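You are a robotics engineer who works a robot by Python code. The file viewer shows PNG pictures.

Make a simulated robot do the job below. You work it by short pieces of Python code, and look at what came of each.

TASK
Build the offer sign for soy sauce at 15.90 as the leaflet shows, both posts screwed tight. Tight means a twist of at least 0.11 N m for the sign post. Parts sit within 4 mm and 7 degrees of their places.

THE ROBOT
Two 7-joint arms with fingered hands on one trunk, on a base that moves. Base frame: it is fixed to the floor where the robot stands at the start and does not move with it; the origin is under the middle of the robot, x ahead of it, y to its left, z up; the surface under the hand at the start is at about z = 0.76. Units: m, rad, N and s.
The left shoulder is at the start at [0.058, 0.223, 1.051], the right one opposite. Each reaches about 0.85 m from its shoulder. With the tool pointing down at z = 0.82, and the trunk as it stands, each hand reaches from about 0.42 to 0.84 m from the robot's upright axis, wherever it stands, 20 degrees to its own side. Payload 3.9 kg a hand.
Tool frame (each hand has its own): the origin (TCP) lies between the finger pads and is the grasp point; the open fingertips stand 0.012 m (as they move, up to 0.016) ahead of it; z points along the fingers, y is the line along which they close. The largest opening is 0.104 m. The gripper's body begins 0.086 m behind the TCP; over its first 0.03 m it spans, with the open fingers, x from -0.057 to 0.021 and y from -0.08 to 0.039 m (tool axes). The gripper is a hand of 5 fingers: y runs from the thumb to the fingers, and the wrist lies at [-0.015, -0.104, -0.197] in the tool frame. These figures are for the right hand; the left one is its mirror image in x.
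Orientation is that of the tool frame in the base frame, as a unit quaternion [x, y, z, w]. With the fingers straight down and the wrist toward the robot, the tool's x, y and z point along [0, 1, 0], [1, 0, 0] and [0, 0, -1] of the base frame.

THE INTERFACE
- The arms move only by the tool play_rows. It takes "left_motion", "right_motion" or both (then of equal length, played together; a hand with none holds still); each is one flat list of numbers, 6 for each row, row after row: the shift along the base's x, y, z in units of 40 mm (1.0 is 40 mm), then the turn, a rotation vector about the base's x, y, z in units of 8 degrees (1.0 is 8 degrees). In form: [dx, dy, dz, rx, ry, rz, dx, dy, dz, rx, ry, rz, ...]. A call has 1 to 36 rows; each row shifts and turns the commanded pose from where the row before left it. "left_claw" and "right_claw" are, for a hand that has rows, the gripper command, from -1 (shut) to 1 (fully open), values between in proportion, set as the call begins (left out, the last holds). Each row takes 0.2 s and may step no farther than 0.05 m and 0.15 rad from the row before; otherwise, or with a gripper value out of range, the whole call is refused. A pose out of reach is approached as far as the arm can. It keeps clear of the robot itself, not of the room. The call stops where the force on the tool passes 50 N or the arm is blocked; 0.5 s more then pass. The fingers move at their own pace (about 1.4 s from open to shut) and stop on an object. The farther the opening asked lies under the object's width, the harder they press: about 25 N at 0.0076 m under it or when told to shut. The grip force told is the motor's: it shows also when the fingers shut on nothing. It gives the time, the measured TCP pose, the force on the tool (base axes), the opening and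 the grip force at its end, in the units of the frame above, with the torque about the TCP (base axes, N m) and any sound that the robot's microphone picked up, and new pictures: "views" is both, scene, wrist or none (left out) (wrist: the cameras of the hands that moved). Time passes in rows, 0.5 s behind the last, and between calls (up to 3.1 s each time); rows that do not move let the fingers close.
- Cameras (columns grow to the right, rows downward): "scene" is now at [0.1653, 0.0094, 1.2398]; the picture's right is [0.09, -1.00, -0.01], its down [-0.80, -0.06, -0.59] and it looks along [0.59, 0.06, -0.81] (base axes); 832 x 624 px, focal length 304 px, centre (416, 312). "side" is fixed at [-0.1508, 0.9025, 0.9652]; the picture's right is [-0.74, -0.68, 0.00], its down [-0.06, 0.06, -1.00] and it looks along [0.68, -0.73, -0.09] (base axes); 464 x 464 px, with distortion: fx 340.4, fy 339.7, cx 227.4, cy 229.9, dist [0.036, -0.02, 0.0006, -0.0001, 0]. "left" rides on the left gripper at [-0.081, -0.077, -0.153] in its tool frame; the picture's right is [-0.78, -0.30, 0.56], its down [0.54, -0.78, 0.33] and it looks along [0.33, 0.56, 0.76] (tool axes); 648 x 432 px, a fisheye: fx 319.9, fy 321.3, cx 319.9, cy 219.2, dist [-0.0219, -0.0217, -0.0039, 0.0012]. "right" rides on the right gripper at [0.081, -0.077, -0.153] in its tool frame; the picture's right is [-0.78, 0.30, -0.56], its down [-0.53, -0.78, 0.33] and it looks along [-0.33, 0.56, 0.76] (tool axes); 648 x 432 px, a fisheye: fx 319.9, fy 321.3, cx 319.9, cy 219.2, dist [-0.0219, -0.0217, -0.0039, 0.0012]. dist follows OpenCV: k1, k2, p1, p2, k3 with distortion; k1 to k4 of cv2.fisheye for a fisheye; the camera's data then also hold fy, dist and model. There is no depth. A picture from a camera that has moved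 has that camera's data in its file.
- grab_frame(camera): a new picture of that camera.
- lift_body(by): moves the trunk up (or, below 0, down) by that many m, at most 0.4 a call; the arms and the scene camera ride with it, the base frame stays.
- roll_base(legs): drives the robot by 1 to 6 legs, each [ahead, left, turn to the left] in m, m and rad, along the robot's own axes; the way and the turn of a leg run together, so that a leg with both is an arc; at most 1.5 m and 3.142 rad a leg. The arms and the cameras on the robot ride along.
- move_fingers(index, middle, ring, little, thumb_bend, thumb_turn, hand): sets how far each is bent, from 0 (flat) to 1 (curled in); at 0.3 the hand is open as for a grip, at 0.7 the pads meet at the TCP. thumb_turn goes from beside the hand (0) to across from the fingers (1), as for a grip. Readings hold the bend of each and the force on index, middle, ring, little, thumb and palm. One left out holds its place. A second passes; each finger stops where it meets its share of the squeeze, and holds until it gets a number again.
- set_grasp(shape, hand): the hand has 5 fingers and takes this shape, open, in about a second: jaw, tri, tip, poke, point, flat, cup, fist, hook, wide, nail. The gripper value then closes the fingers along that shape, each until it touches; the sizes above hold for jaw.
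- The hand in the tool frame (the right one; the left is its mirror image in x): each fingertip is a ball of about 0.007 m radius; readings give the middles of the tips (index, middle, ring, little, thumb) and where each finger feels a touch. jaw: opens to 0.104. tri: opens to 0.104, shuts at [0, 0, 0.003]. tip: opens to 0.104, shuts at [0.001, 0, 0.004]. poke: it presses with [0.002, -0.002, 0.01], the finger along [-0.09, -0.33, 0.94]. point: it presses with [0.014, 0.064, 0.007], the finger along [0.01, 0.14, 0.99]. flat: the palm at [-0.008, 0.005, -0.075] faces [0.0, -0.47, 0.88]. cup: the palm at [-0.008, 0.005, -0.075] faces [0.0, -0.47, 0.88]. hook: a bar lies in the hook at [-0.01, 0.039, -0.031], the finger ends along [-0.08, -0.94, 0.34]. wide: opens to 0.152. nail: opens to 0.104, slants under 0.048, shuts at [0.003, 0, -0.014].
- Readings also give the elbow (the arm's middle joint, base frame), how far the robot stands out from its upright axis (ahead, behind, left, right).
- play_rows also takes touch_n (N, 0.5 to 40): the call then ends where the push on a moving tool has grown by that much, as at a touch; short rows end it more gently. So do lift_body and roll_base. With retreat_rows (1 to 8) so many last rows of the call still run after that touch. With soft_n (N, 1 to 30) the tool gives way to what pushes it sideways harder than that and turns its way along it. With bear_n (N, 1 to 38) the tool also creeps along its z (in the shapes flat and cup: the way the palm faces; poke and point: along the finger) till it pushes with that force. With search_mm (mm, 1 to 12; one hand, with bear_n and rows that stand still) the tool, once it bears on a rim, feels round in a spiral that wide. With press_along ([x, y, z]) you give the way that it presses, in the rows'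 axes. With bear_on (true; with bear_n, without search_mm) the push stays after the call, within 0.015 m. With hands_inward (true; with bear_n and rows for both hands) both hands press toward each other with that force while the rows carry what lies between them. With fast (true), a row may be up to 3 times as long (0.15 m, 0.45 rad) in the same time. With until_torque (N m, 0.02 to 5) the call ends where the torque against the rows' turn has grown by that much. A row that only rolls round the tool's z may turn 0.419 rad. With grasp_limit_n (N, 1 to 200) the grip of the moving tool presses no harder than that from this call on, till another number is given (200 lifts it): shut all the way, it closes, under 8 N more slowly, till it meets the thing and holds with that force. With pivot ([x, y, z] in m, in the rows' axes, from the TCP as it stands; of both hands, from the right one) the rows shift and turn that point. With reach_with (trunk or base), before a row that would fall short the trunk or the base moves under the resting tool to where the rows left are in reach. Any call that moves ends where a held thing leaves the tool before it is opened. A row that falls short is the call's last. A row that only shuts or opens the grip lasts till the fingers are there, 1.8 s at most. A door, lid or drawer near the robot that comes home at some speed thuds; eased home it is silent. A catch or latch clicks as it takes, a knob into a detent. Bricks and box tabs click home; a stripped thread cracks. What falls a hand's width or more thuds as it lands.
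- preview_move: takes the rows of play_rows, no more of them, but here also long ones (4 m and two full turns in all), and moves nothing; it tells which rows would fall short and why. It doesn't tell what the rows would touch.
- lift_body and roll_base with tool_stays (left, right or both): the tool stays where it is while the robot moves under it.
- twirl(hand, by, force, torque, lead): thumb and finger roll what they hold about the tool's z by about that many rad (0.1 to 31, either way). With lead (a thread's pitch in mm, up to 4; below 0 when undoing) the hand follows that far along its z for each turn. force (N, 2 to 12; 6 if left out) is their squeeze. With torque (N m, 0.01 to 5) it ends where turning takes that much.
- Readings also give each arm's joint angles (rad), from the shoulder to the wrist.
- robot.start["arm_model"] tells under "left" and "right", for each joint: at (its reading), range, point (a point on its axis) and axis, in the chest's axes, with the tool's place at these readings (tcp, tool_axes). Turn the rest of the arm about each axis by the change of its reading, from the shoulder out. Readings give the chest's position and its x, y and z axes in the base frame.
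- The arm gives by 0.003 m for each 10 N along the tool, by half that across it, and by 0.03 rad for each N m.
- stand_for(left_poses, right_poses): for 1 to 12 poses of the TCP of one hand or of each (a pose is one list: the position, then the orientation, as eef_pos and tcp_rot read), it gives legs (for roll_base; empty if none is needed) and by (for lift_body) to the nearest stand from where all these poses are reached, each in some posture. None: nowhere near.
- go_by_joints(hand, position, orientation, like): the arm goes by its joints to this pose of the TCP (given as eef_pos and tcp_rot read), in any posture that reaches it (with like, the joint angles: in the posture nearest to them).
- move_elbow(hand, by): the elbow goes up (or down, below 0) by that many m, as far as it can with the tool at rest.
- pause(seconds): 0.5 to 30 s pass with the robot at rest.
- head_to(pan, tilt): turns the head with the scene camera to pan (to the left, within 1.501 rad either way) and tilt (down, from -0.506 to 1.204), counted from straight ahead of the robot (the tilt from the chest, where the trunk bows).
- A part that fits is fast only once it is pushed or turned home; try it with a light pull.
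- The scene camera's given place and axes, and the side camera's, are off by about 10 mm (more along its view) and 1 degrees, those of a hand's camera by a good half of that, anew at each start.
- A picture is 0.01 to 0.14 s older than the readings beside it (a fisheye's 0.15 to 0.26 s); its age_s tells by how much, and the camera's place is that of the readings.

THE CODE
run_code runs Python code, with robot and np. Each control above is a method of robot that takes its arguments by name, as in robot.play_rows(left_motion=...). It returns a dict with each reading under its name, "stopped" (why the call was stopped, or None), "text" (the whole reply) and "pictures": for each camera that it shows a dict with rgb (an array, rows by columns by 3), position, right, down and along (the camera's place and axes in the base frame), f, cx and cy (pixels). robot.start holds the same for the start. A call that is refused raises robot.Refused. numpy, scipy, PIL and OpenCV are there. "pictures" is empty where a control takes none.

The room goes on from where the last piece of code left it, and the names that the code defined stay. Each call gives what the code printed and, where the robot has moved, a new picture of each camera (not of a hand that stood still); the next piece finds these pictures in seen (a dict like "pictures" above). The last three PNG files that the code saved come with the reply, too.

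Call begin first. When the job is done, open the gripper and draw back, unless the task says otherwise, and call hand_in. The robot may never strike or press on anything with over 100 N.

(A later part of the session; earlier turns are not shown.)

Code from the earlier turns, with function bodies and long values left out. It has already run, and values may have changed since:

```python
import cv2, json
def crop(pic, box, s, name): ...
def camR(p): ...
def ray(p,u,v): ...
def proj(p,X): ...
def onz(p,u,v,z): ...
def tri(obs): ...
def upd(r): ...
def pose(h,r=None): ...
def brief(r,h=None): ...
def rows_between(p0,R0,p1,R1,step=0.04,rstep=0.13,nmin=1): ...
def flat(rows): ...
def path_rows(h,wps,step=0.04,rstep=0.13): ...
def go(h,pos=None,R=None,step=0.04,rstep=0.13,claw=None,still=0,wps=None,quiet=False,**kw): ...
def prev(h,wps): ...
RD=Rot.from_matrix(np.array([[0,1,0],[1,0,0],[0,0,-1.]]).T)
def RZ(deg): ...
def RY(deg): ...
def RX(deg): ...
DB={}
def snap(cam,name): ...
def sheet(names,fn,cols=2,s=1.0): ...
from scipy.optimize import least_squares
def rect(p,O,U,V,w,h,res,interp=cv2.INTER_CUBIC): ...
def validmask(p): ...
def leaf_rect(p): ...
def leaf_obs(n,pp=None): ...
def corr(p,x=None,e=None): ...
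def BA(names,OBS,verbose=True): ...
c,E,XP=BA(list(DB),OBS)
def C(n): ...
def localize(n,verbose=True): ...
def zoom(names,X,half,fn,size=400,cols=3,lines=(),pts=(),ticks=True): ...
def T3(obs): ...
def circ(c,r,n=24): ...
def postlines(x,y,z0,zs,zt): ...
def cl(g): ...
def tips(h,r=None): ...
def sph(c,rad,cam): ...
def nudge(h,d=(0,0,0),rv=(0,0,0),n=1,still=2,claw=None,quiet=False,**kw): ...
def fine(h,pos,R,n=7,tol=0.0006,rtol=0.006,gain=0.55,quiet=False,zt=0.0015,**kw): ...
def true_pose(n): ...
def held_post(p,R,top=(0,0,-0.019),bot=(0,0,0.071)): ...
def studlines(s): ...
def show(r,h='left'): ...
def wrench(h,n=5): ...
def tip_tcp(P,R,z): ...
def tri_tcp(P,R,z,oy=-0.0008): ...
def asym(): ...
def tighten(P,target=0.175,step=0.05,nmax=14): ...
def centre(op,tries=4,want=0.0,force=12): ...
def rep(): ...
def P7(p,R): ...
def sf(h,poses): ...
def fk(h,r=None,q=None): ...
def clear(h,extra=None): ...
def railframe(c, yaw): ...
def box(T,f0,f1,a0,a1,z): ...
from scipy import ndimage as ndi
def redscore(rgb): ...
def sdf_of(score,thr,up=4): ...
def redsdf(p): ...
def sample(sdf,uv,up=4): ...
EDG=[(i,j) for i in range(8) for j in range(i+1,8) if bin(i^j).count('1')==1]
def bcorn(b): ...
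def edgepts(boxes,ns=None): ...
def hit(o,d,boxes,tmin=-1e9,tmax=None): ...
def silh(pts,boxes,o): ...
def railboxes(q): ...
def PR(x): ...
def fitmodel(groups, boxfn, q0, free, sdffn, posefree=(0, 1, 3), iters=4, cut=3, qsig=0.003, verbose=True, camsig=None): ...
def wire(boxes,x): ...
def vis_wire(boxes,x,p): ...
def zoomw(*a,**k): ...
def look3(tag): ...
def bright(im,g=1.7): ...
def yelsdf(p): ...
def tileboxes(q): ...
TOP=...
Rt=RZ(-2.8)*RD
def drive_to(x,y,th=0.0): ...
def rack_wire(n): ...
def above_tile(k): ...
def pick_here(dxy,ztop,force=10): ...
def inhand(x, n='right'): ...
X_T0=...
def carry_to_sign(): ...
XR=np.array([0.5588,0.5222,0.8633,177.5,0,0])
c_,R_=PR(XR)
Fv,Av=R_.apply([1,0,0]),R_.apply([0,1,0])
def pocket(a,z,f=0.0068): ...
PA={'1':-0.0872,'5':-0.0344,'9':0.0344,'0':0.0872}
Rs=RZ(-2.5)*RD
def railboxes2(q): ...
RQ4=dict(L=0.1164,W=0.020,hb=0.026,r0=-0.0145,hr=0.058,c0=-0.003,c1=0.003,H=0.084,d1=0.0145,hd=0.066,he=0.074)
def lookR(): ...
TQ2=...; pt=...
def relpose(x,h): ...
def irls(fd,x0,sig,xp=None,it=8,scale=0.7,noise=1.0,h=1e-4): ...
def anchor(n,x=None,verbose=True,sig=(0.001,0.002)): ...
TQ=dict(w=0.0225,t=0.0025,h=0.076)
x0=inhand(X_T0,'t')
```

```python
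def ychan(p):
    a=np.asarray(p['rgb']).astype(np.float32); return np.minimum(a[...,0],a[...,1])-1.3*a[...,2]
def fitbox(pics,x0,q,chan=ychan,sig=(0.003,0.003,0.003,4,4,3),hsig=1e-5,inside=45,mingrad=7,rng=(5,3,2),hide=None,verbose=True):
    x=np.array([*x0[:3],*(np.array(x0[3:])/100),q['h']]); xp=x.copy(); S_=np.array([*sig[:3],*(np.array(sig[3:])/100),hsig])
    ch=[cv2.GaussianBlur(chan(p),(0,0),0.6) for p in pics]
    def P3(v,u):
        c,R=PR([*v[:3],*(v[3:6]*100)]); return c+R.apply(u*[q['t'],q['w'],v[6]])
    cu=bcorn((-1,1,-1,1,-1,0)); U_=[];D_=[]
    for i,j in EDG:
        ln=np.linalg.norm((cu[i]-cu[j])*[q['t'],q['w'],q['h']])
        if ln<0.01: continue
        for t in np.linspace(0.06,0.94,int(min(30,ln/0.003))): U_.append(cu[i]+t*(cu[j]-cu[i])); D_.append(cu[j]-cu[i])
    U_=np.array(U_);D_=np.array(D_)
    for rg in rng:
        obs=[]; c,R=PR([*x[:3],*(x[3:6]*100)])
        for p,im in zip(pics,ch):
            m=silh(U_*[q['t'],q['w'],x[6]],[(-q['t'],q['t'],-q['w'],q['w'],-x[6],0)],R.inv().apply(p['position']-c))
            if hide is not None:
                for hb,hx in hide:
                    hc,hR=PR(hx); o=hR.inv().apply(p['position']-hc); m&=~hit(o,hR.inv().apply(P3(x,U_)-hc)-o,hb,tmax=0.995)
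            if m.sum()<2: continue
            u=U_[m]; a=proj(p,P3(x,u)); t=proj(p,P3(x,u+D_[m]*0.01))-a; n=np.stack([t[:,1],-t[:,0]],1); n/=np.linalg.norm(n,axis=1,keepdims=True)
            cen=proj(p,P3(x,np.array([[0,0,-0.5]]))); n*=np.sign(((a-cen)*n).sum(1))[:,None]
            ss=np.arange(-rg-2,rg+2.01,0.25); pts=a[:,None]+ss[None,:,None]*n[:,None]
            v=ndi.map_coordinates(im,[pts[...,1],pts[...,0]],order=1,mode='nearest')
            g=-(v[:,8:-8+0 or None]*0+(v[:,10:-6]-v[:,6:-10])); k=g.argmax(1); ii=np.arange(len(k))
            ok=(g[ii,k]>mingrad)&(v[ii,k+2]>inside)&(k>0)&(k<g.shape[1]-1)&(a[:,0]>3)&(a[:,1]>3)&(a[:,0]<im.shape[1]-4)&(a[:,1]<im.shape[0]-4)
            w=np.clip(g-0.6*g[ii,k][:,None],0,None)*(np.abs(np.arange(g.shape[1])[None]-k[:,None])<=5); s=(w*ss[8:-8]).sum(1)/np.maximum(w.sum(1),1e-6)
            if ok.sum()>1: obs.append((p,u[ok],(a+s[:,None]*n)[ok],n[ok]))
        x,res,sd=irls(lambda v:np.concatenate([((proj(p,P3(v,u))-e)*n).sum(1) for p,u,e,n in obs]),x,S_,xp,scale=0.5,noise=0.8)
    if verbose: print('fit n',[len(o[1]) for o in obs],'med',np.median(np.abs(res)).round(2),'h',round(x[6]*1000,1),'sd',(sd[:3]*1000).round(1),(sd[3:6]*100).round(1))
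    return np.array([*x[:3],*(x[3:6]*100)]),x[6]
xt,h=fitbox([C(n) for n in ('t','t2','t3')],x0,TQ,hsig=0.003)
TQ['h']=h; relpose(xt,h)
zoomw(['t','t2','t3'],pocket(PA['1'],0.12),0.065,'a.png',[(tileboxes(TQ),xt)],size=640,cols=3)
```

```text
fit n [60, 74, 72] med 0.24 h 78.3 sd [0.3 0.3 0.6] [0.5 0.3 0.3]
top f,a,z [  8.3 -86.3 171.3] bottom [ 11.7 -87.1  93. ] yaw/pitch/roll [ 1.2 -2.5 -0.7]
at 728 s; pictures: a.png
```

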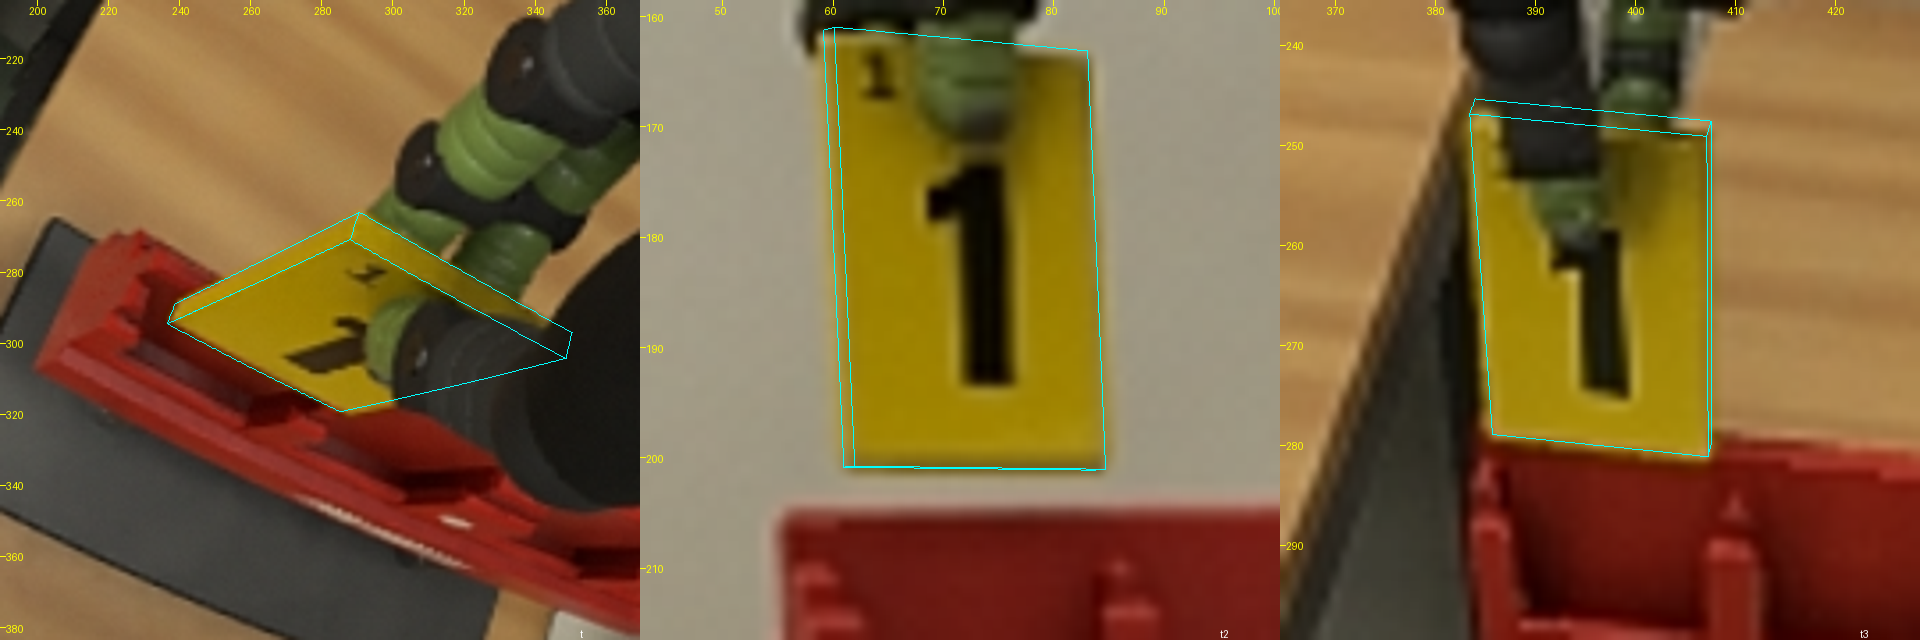

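```python
def align(x,h,f,a,z,rot=True,n=None,**kw):
    c,R=PR(x); b=c+R.apply([0,0,-h]); p,_=pose('right'); d=pocket(a,z,f)-b
    rv=(R_*R.inv()).as_rotvec() if rot else np.zeros(3)
    n=n or max(2,int(np.ceil(np.linalg.norm(d)/0.003)))
    print('move',(d*1000).round(1),'turn',np.degrees(rv).round(1))
    return nudge('right',d,rv,n=n,still=3,pivot=[float(v) for v in b-p],**kw)
def to_tool(x,n='t'):
    p,R=true_pose(n); c,Rr=PR(x); return np.array([*R.inv().apply(c-p),*(R.inv()*Rr).as_euler('ZYX',degrees=True)])
def measure(XT,q,fn='a.png',half=0.065,**kw):
    lookR(); x0=inhand(XT,'t')
    x,h=fitbox([C(n) for n in ('t','t2','t3')],x0,q,hide=[(railboxes2(RQ4),XR)],**kw); o=relpose(x,h)
    c,R=PR(x); zoomw(['t','t2','t3'],c-[0,0,0.05],half,fn,[(tileboxes(q),x)],size=640,cols=3)
    return x,to_tool(x),o
XT=to_tool(xt); print(XT)
r=align(xt,h,0.009,PA['1'],0.088)
xt,XT,o=measure(XT,TQ)
r=align(xt,h,0.008,PA['1'],0.080,touch_n=2)
xt,XT,o=measure(XT,TQ)
```

```text
[ -0.0021  -0.001   -0.0056 -91.3025   2.4442 179.5387]
move [ 2.7 -0.  -5. ] turn [-0.7 -2.5 -1.2]
right pos [0.5538 0.609  1.0245] z [ 0.042 -0.016 -0.999] y [ 0.997 -0.069  0.043] F [0.7, -0.1, -0.6] M [-0.01, 0.02, 0.01] gap 0.0001 ff 9.7 [5.0, 4.3, 0.0, 0.0, 9.3, 0.0]
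t 728.8 stopped: None | base [0.0036, 0.5011, 0.004] | sound: []
anchor t 121 [-1.1  2.2 -0.5  3.   1.9 -0.7] med 0.51
anchor t2 239 [0.1 0.1 0.  0.5 0.  0.3] med 0.21
anchor t3 164 [-0.   0.4 -0.9  1.   1.5  0.3] med 0.22
fit n [58, 91, 73] med 0.21 h 78.3 sd [0.2 0.3 0.3] [0.6 0.2 0.3]
top f,a,z [ 10.  -87.7 167. ] bottom [ 10.1 -87.3  88.7] yaw/pitch/roll [ 1.7 -0.1  0.3]
move [ 2.1 -0.2 -8.7] turn [ 0.3 -0.1 -1.7]
right pos [0.5552 0.6091 1.0155] z [ 0.049 -0.012 -0.999] y [ 0.995 -0.09   0.05 ] F [0.4, 0.0, -1.4] M [0.0, 0.02, 0.02] gap 0.0001 ff 10.0 [5.1, 4.3, 0.0, 0.0, 9.4, 0.0]
t 730.2 stopped: None | base [0.0036, 0.5011, 0.004] | sound: []
anchor t 120 [-1.7  0.7 -0.2  1.   2.6 -1.2] med 0.45
anchor t2 218 [ 0.1  0.1  0.1  0.6 -0.1  0.3] med 0.24
anchor t3 165 [ 0.   0.3 -0.9  0.9  1.5  0.3] med 0.23
fit n [59, 76, 74] med 0.2 h 78.3 sd [0.2 0.3 0.3] [0.5 0.2 0.3]
top f,a,z [  9.2 -86.7 157.3] bottom [  8.5 -86.6  79. ] yaw/pitch/roll [-0.6  0.5  0.1]
at 730 s; pictures: scene, right, side, a.png
```

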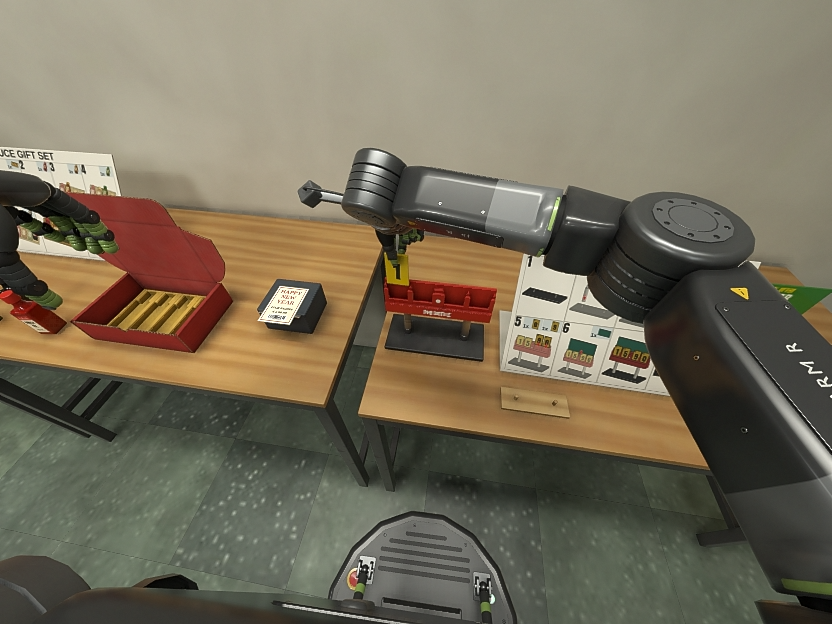

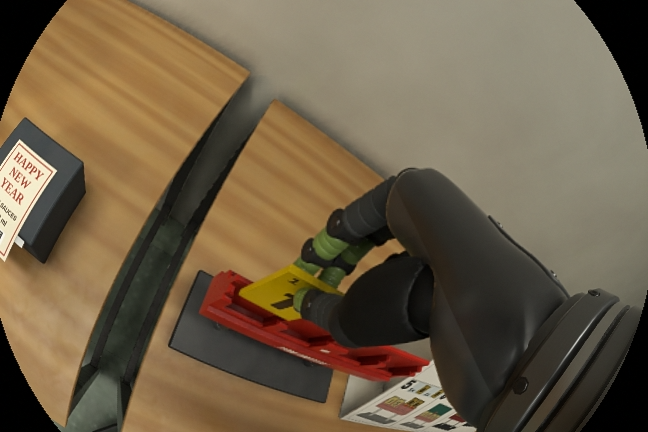

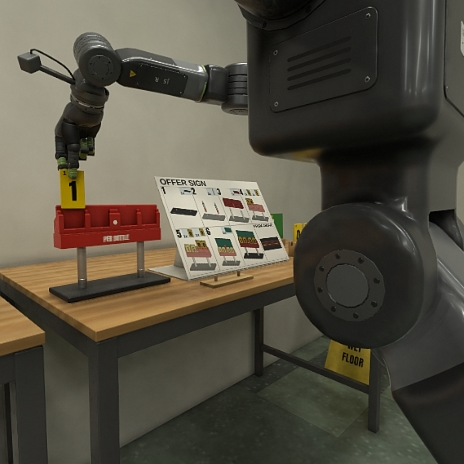

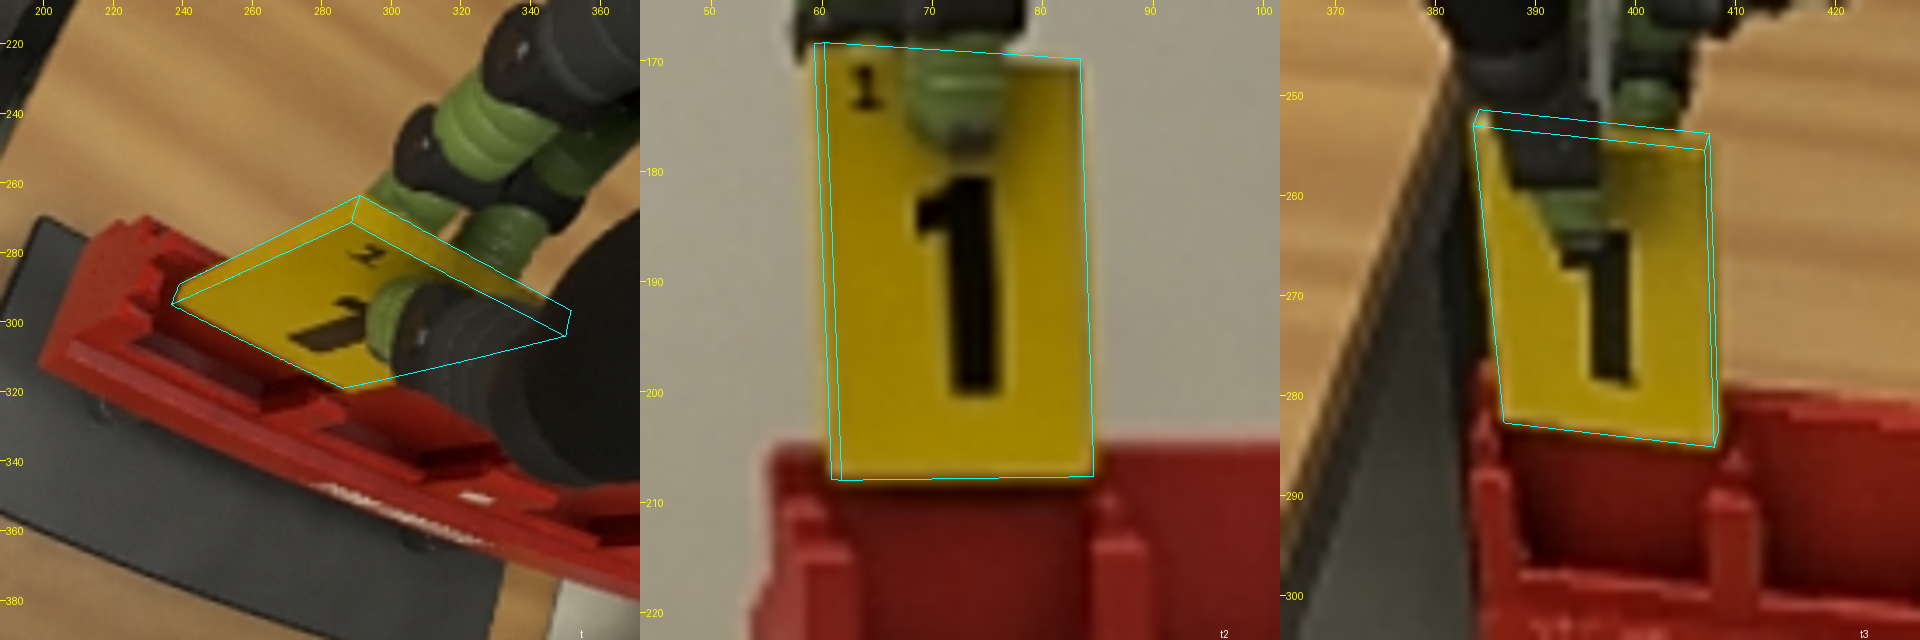

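```python
r=align(xt,h,0.0060,PA['1'],0.078,rot=False,touch_n=2)
r=nudge('right',(0,0,-0.02),n=10,still=2,touch_n=2); print(r.get('right_mean force'))
xt,XT,o=measure(XT,TQ)
```

```text
move [ 2.6  0.5 -1. ] turn [0. 0. 0.]
right pos [0.5577 0.6101 1.0145] z [ 0.049 -0.012 -0.999] y [ 0.995 -0.09   0.05 ] F [-0.2, -1.1, -1.1] M [-0.01, 0.0, -0.01] gap 0.0001 ff 10.0 [4.9, 4.3, 0.0, 0.1, 9.2, 0.0]
t 731.6 stopped: None | base [0.0036, 0.5011, 0.004] | sound: []
right pos [0.5578 0.61   0.9946] z [ 0.049 -0.012 -0.999] y [ 0.995 -0.09   0.05 ] F [0.2, 0.3, 0.3] M [-0.03, -0.01, -0.03] gap 0.0001 ff 10.1 [5.1, 4.3, 0.0, 0.0, 9.3, 0.0]
t 734.2 stopped: None | base [0.0036, 0.5011, 0.004] | sound: []
[0.41, 0.02, -0.36]
anchor t 114 [-1.5  2.  -0.3  2.5  2.  -1.6] med 0.4
anchor t2 217 [ 0.1  0.1  0.   0.6 -0.   0.3] med 0.23
anchor t3 165 [ 0.   0.3 -0.9  0.9  1.5  0.3] med 0.2
fit n [51, 71, 72] med 0.18 h 78.3 sd [0.2 0.3 0.3] [0.6 0.2 0.3]
top f,a,z [  7.2 -87.1 136.8] bottom [  6.3 -87.3  58.5] yaw/pitch/roll [ 0.2  0.7 -0.1]
at 734 s; pictures: scene, right, side, a.png
```

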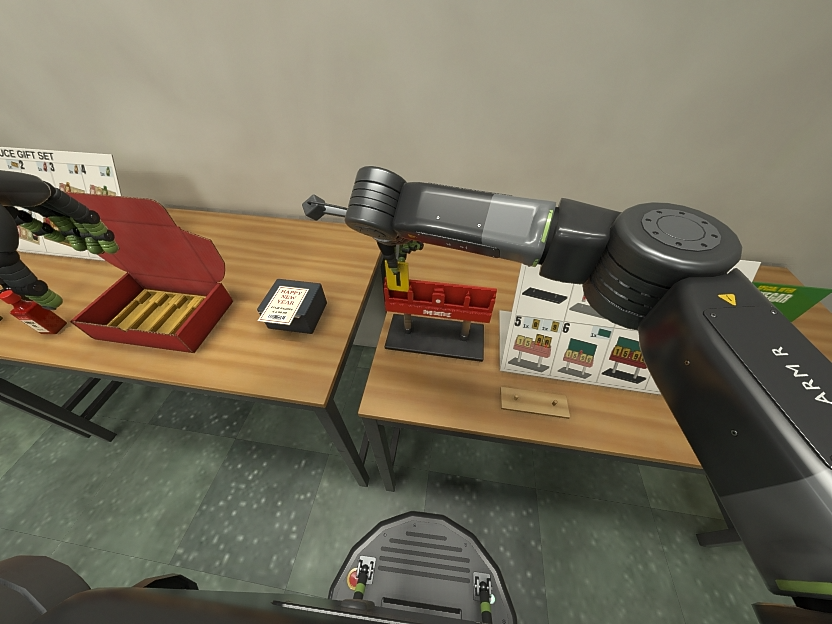

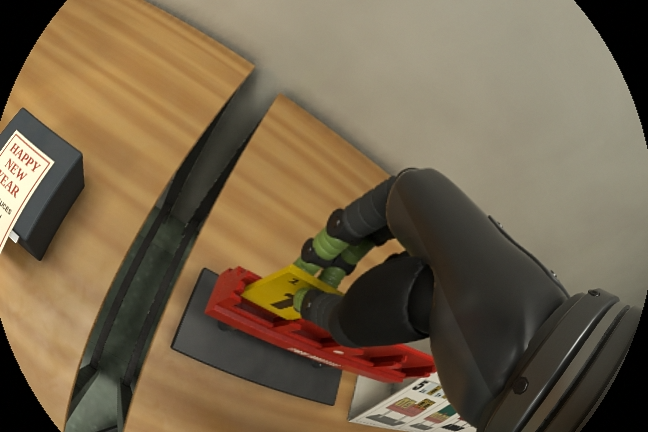

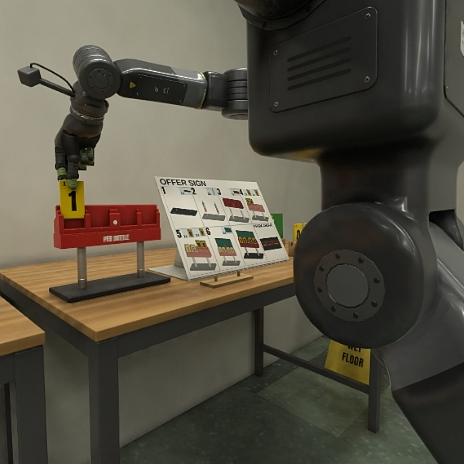

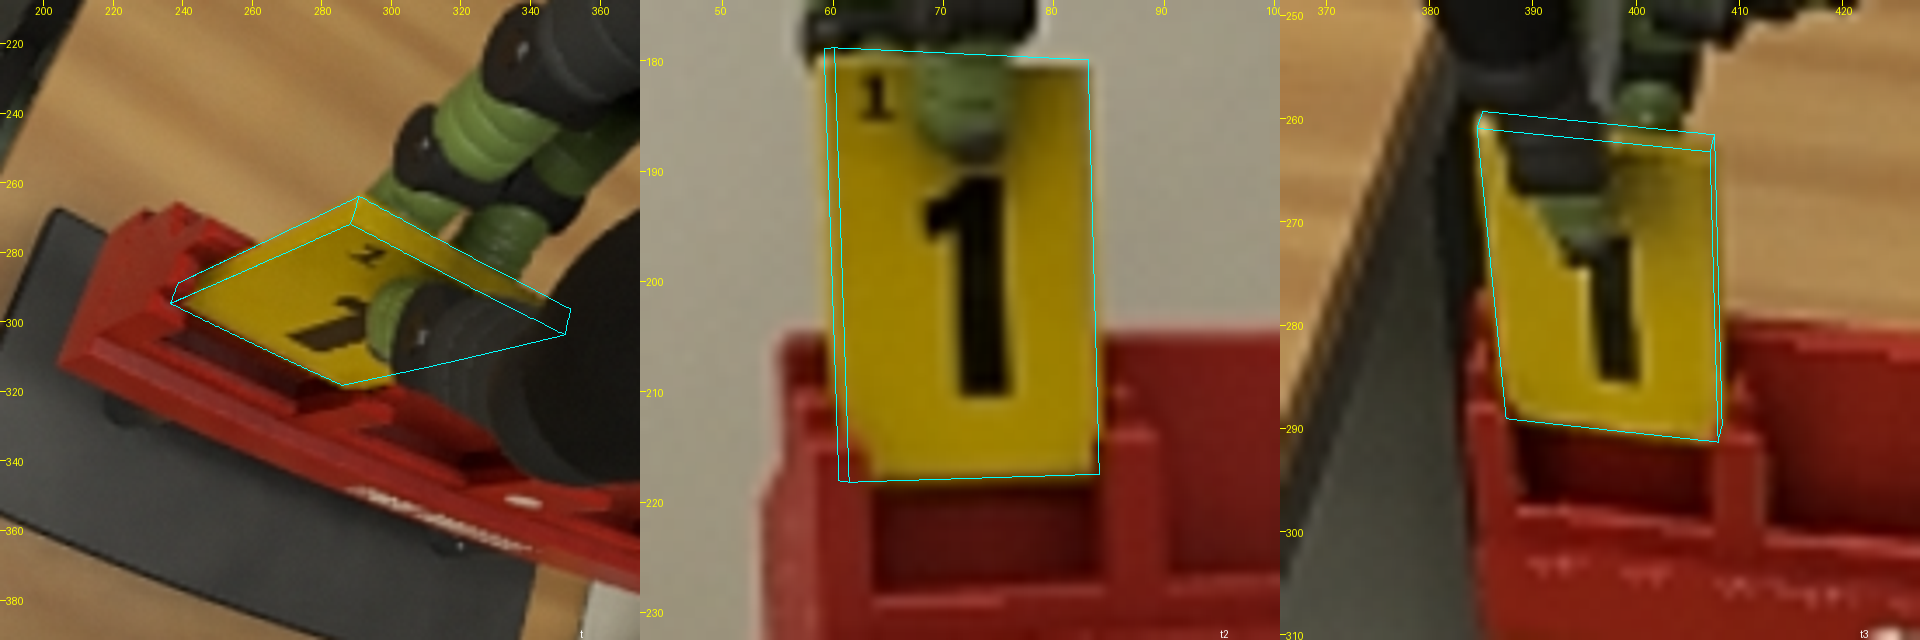

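```python
def seat_release(dz):
    r=nudge('right',(0,0,-dz),n=int(dz/0.002),still=0,touch_n=2)
    print('tcp above rail base',round((pose('right')[0][2]-c_[2])*1000,1))
    return r
r=seat_release(0.035)
xt,XT,o=measure(XT,TQ,fn='b.png')
if o[1][2]<33:
    r=nudge('right',(0,0,0.0005),claw=cl(0.022),still=3)
    r=nudge('right',(0,0,0.07),n=7,still=3)
    lookR(); x,_=fitbox([C(n) for n in ('t','t2','t3')],np.array([*pocket(PA['1'],0.104),177.5,0,0]),TQ,hide=[(railboxes2(RQ4),XR)]); relpose(x,TQ['h'])
    zoomw(['t','t2','t3'],pocket(PA['1'],0.06),0.07,'a.png',[(tileboxes(TQ),x)],size=640,cols=3)
```

```text
right pos [0.5584 0.6098 0.9645] z [ 0.049 -0.012 -0.999] y [ 0.995 -0.089  0.05 ] F [0.6, 0.3, 0.2] M [0.01, 0.02, 0.01] gap 0.0001 ff 9.8 [5.2, 4.1, 0.0, 0.0, 9.4, 0.0]
t 738.1 stopped: stopped in row 17 (right hand): the force on the tool changed by as much as was asked; the commanded pose now lies on the row's line, as far along as the tool got | base [0.0036, 0.5011, 0.004] | sound: []
tcp above rail base 101.2
anchor t 99 [-1.7  0.6 -0.4  1.1  2.  -2. ] med 0.34
anchor t2 218 [ 0.1  0.1  0.   0.7 -0.1  0.2] med 0.22
anchor t3 165 [-0.   0.3 -0.8  1.   1.5  0.3] med 0.23
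fit n [36, 53, 36] med 0.17 h 78.3 sd [0.3 0.3 0.4] [0.6 0.2 0.6]
top f,a,z [  6.1 -87.2 105.5] bottom [  4.7 -88.5  27.2] yaw/pitch/roll [ 1.1  1.1 -0.9]
right pos [0.5587 0.61   0.9649] z [ 0.048 -0.011 -0.999] y [ 0.995 -0.089  0.048] F [0.0, -0.9, 0.0] M [0.0, -0.01, -0.01] gap 0.0223 ff 0.1 [0.1, 0.0, 0.0, 0.0, 0.1, 0.1]
t 740.3 stopped: None | base [0.0036, 0.5011, 0.004] | sound: []
right pos [0.5579 0.6106 1.0338] z [ 0.048 -0.011 -0.999] y [ 0.995 -0.089  0.048] F [0.4, 0.2, 0.5] M [0.0, 0.0, -0.01] gap 0.0223 ff 0.1 [0.0, 0.0, 0.0, 0.0, 0.0, 0.0]
t 742.4 stopped: None | base [0.0036, 0.5011, 0.004] | sound: []
anchor t 107 [ 0.6  0.8 -0.   1.2 -0.4 -0.5] med 0.34
anchor t2 218 [ 0.1  0.1  0.1  0.6 -0.1  0.3] med 0.25
anchor t3 165 [ 0.   0.3 -0.8  0.9  1.5  0.2] med 0.22
fit n [50, 48, 44] med 0.23 h 78.3 sd [0.2 0.3 0.4] [0.5 0.6 0.7]
top f,a,z [  6.9 -87.5 105.3] bottom [  8.6 -88.9  27. ] yaw/pitch/roll [-0.9 -1.2 -1. ]
at 742 s; pictures: scene, right, side, b.png, a.png
```

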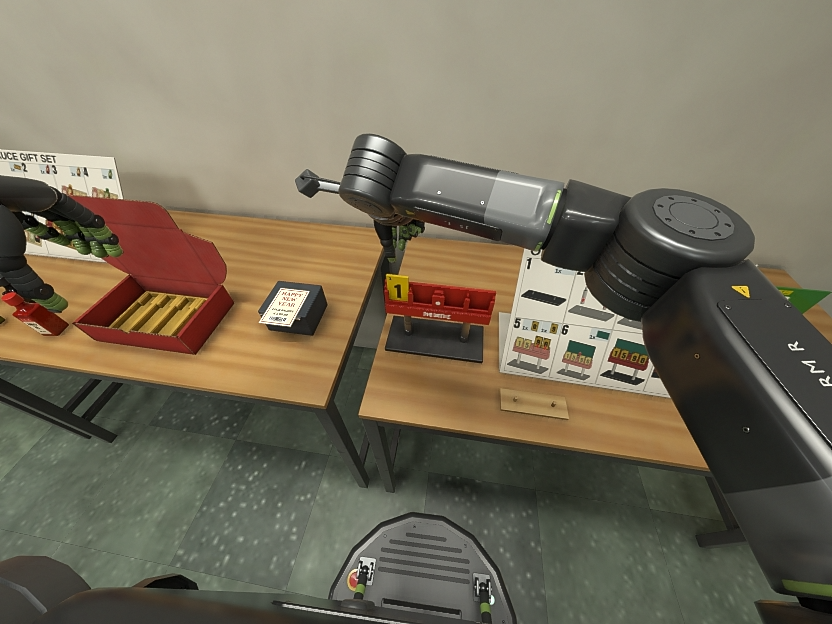

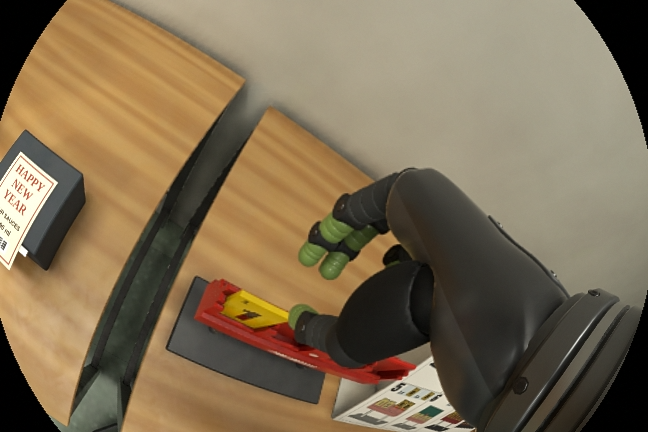

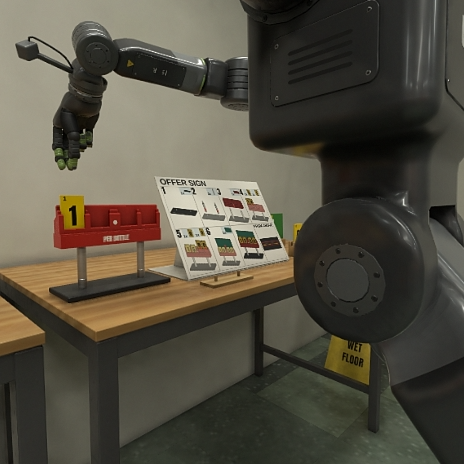

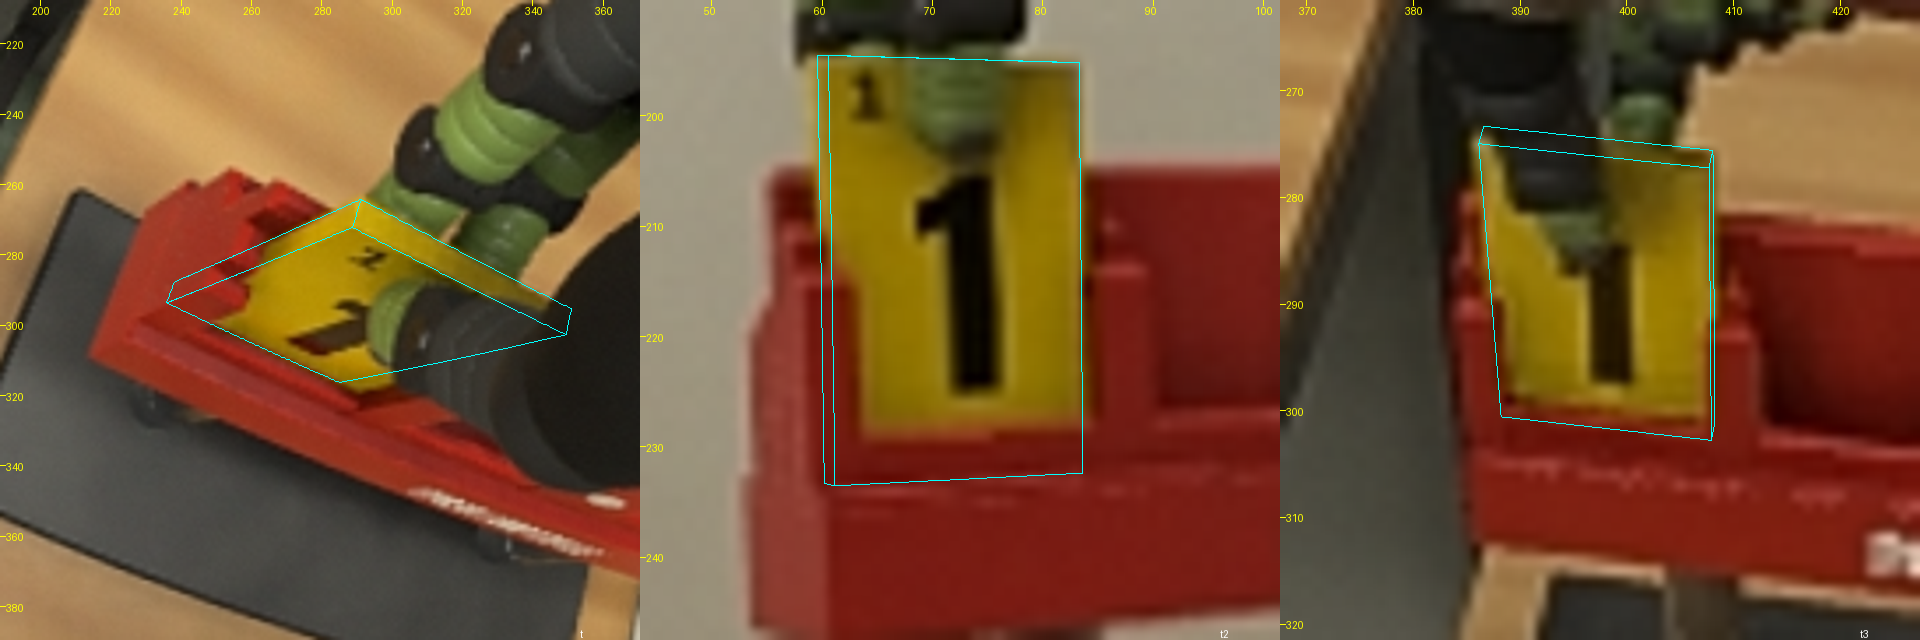

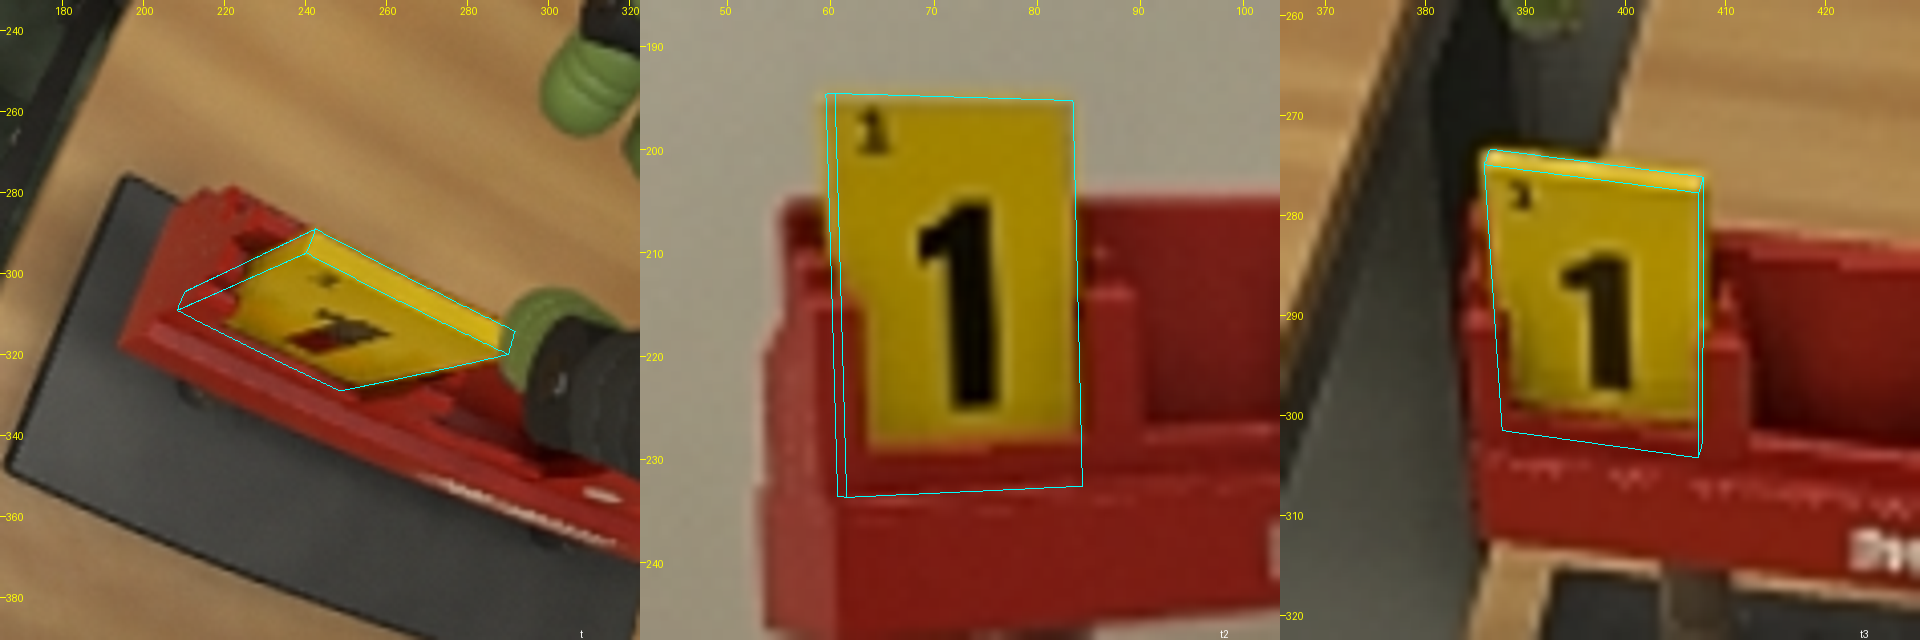

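```python
import inspect
print(TOP,TQ,PA,XR,X_T0,XT)
print(pose('right'))
```

```text
{'1': array([ 0.4032, -0.2815,  0.846 ]), '5': array([ 0.4831, -0.2838,  0.8766]), '9': array([ 0.4091, -0.1625,  0.8455]), '0': array([ 0.4886, -0.1655,  0.8764])} {'w': 0.0225, 't': 0.0025, 'h': np.float64(0.07832509218660237)} {'1': -0.0872, '5': -0.0344, '9': 0.0344, '0': 0.0872} [  0.5588   0.5222   0.8633 177.5      0.       0.    ] [  0.      -0.0015  -0.006  -90.       0.     180.    ] [ -0.0008   0.0005  -0.0049 -93.8379   1.6524 178.4967]
(array([0.5579, 0.6106, 1.0338]), Rotation.from_matrix(array([[ 0.0891,  0.9949,  0.0476],
                            [ 0.996 , -0.0887, -0.0106],
                            [-0.0063,  0.0484, -0.9988]])))
at 742 s; pictures: none, as the robot has not moved
```

```python
print(Rt.as_matrix().round(3),Rs.as_matrix().round(3))
print(prev('right',[([0.47,0.55,1.07],Rs),([0.40,0.35,1.07],Rt)]))
```

```text
[[ 0.049  0.999  0.   ]
 [ 0.999 -0.049  0.   ]
 [ 0.     0.    -1.   ]] [[ 0.044  0.999  0.   ]
 [ 0.999 -0.044  0.   ]
 [ 0.     0.    -1.   ]]
every row is in reach
right fingertips at the last pose, as now bent (base frame): [[0.419, 0.356, 1.067], [0.418, 0.339, 1.067], [0.393, 0.324, 1.126], [0.391, 0.312, 1.133], [0.382, 0.35, 1.068]]
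{'stopped': None, 'text': 'every row is in reach\nright fingertips at the last pose, as now bent (base frame): [[0.419, 0.356, 1.067], [0.418, 0.339, 1.067], [0.393, 0.324, 1.126], [0.391, 0.312, 1.133], [0.382, 0.35, 1.068]]', 'every row is in reach': '', 'right fingertips at the last pose, as now bent (base frame)': [[0.419, 0.356, 1.067], [0.418, 0.339, 1.067], [0.393, 0.324, 1.126], [0.391, 0.312, 1.133], [0.382, 0.35, 1.068]], 'pictures': {}}
at 742 s; pictures: scene, side
```

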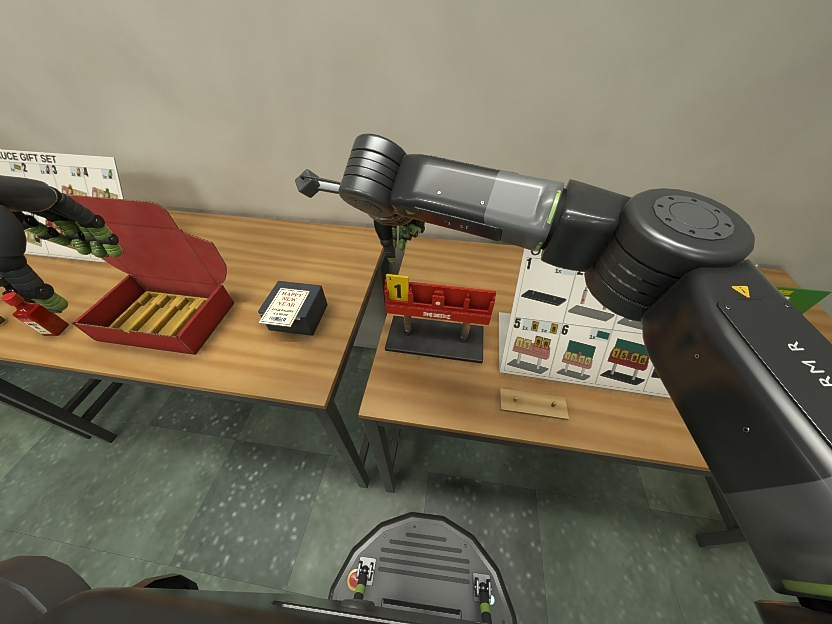

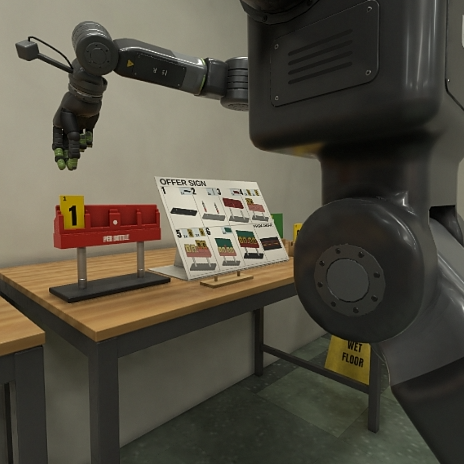

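```python
r=go('right',wps=[([0.47,0.55,1.07],Rs),([0.40,0.38,1.07],Rt)],step=0.03); clear('right')
r=drive_to(0.0,0.03)
r=upd(robot.head_to(pan=-0.3,tilt=0.8)); brief(r,'right'); clear('right')
print(prev('right',[([0.42,-0.28,1.03],Rt),(TOP['5']+[0,0,0.07],Rt),(TOP['5']+[0,0,-0.006],Rt)])['text'])
```

```text
right pos [0.3996 0.3815 1.0717] z [-0.003  0.003 -1.   ] y [ 0.999 -0.051 -0.003] F [-1.0, -0.5, 0.5] M [0.0, 0.01, 0.01] gap 0.0223 ff 0.1 [0.1, 0.0, 0.1, 0.0, 0.1, 0.0]
t 745.8 stopped: None | base [0.0036, 0.5011, 0.004] | sound: []
axis-to-leaflet: upper 0.392 fore 0.392 wrist 0.364 hand 0.224 cam 0.364 elbow [0.272 0.072 1.219] wrist [0.294 0.37  1.27 ]
base [-0.0062, 0.032, -0.009] None
right pos [ 0.3931 -0.0915  1.0718] z [-0.001  0.001 -1.   ] y [ 0.998 -0.057 -0.001] F [0.4, 0.5, -1.2] M [0.01, -0.01, -0.01] gap 0.0223 ff 0.1 [0.0, 0.0, 0.0, 0.0, 0.1, 0.0]
t 750.1 stopped: None | base [-0.0062, 0.0318, -0.009] | sound: []
axis-to-leaflet: upper 0.517 fore 0.404 wrist 0.351 hand 0.209 cam 0.349 elbow [ 0.263 -0.399  1.219] wrist [ 0.287 -0.101  1.27 ]
every row is in reach
right fingertips at the last pose, as now bent (base frame): [[0.501, -0.276, 0.866], [0.5, -0.293, 0.866], [0.474, -0.308, 0.925], [0.473, -0.319, 0.932], [0.463, -0.282, 0.867]]
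every row is in reach
right fingertips at the last pose, as now bent (base frame): [[0.501, -0.276, 0.866], [0.5, -0.293, 0.866], [0.474, -0.308, 0.925], [0.473, -0.319, 0.932], [0.463, -0.282, 0.867]]
at 750 s; pictures: scene, right, left, side
```

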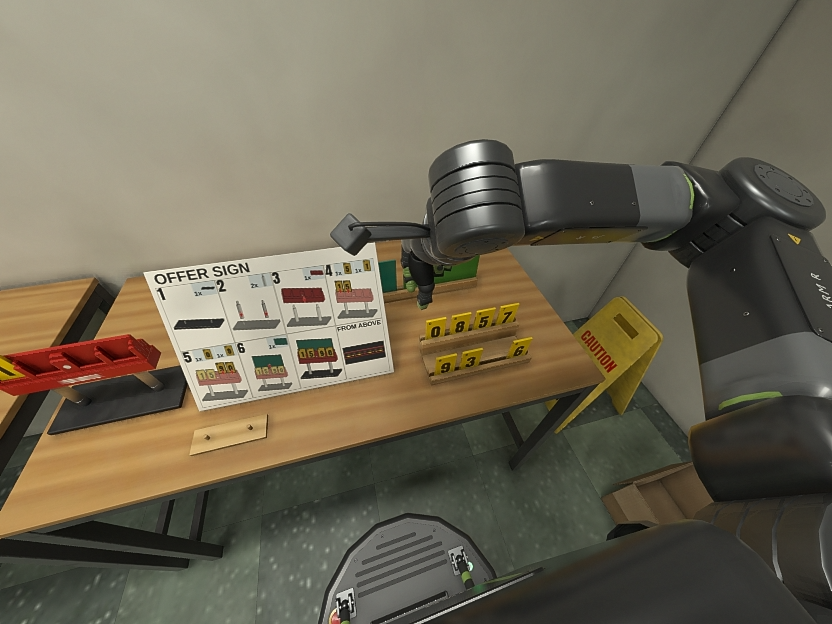

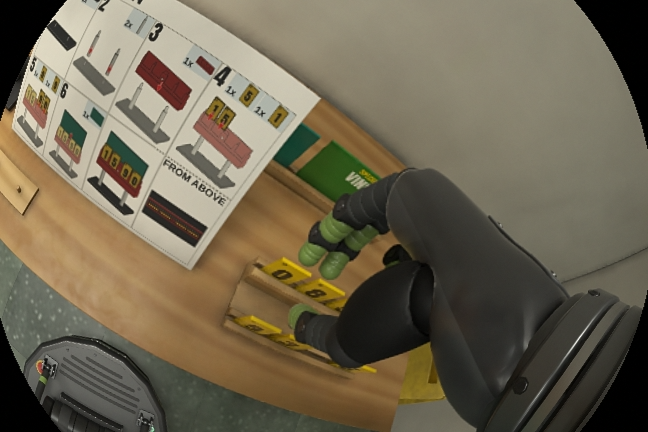

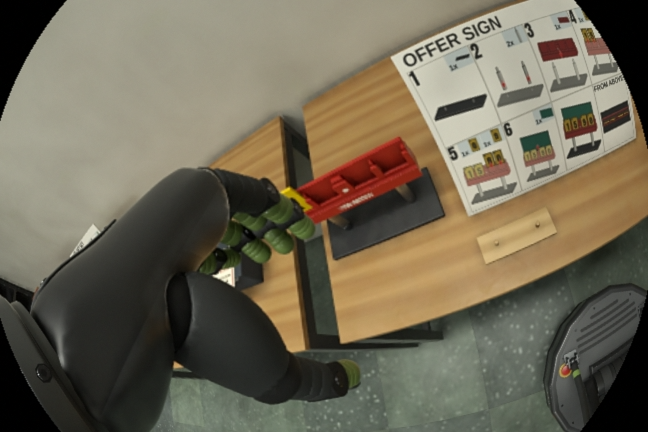

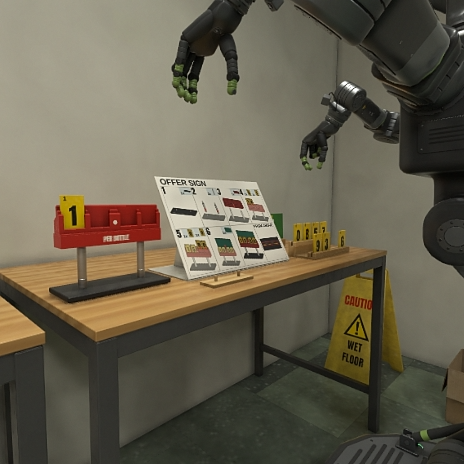

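```python
r=go('right',[0.43,-0.27,1.03],Rt,step=0.03)
above_tile('5'); clear('right')
```

```text
right pos [ 0.4301 -0.2676  1.0292] z [-0.003  0.003 -1.   ] y [ 0.999 -0.048 -0.003] F [0.0, -0.5, 0.3] M [0.04, 0.02, 0.0] gap 0.0223 ff 0.0 [0.0, 0.1, 0.0, 0.0, 0.1, 0.0]
t 752.4 stopped: None | base [-0.0063, 0.0318, -0.009] | sound: []
right pos [ 0.4847 -0.2849  0.9486] z [ 0.001  0.001 -1.   ] y [ 0.999 -0.045  0.001] F [-0.6, -0.4, -0.5] M [-0.02, 0.01, 0.01] gap 0.0284 ff 0.1 [0.0, 0.1, 0.0, 0.0, 0.0, 0.0]
t 753.9 stopped: None | base [-0.0063, 0.0318, -0.009] | sound: []
right pos [ 0.4832 -0.2829  0.8974] z [-0.001 -0.001 -1.   ] y [ 0.999 -0.054 -0.001] F [0.2, -0.7, -0.1] M [0.0, 0.03, 0.03] gap 0.0284 ff 0.1 [0.1, 0.0, 0.0, 0.0, 0.0, 0.0]
t 755.5 stopped: None | base [-0.0062, 0.0318, -0.009] | sound: []
elbow [0.152, -0.4863, 1.1447] [[0.0083, 0.0207, 0.0041], [-0.009, 0.0207, 0.0037], [-0.0245, -0.0072, -0.0546], [-0.0358, -0.008, -0.0619], [0.0, -0.0215, 0.0027]]
t no leaflet fix 0
[ 0.4832 -0.2829  0.8974] [ 0.4841 -0.2838  0.8766]
axis-to-leaflet: upper 0.596 fore 0.330 wrist 0.298 hand 0.229 cam 0.227 elbow [ 0.149 -0.488  1.145] wrist [ 0.377 -0.294  1.096]
at 756 s; pictures: scene, right, side, a.png
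```

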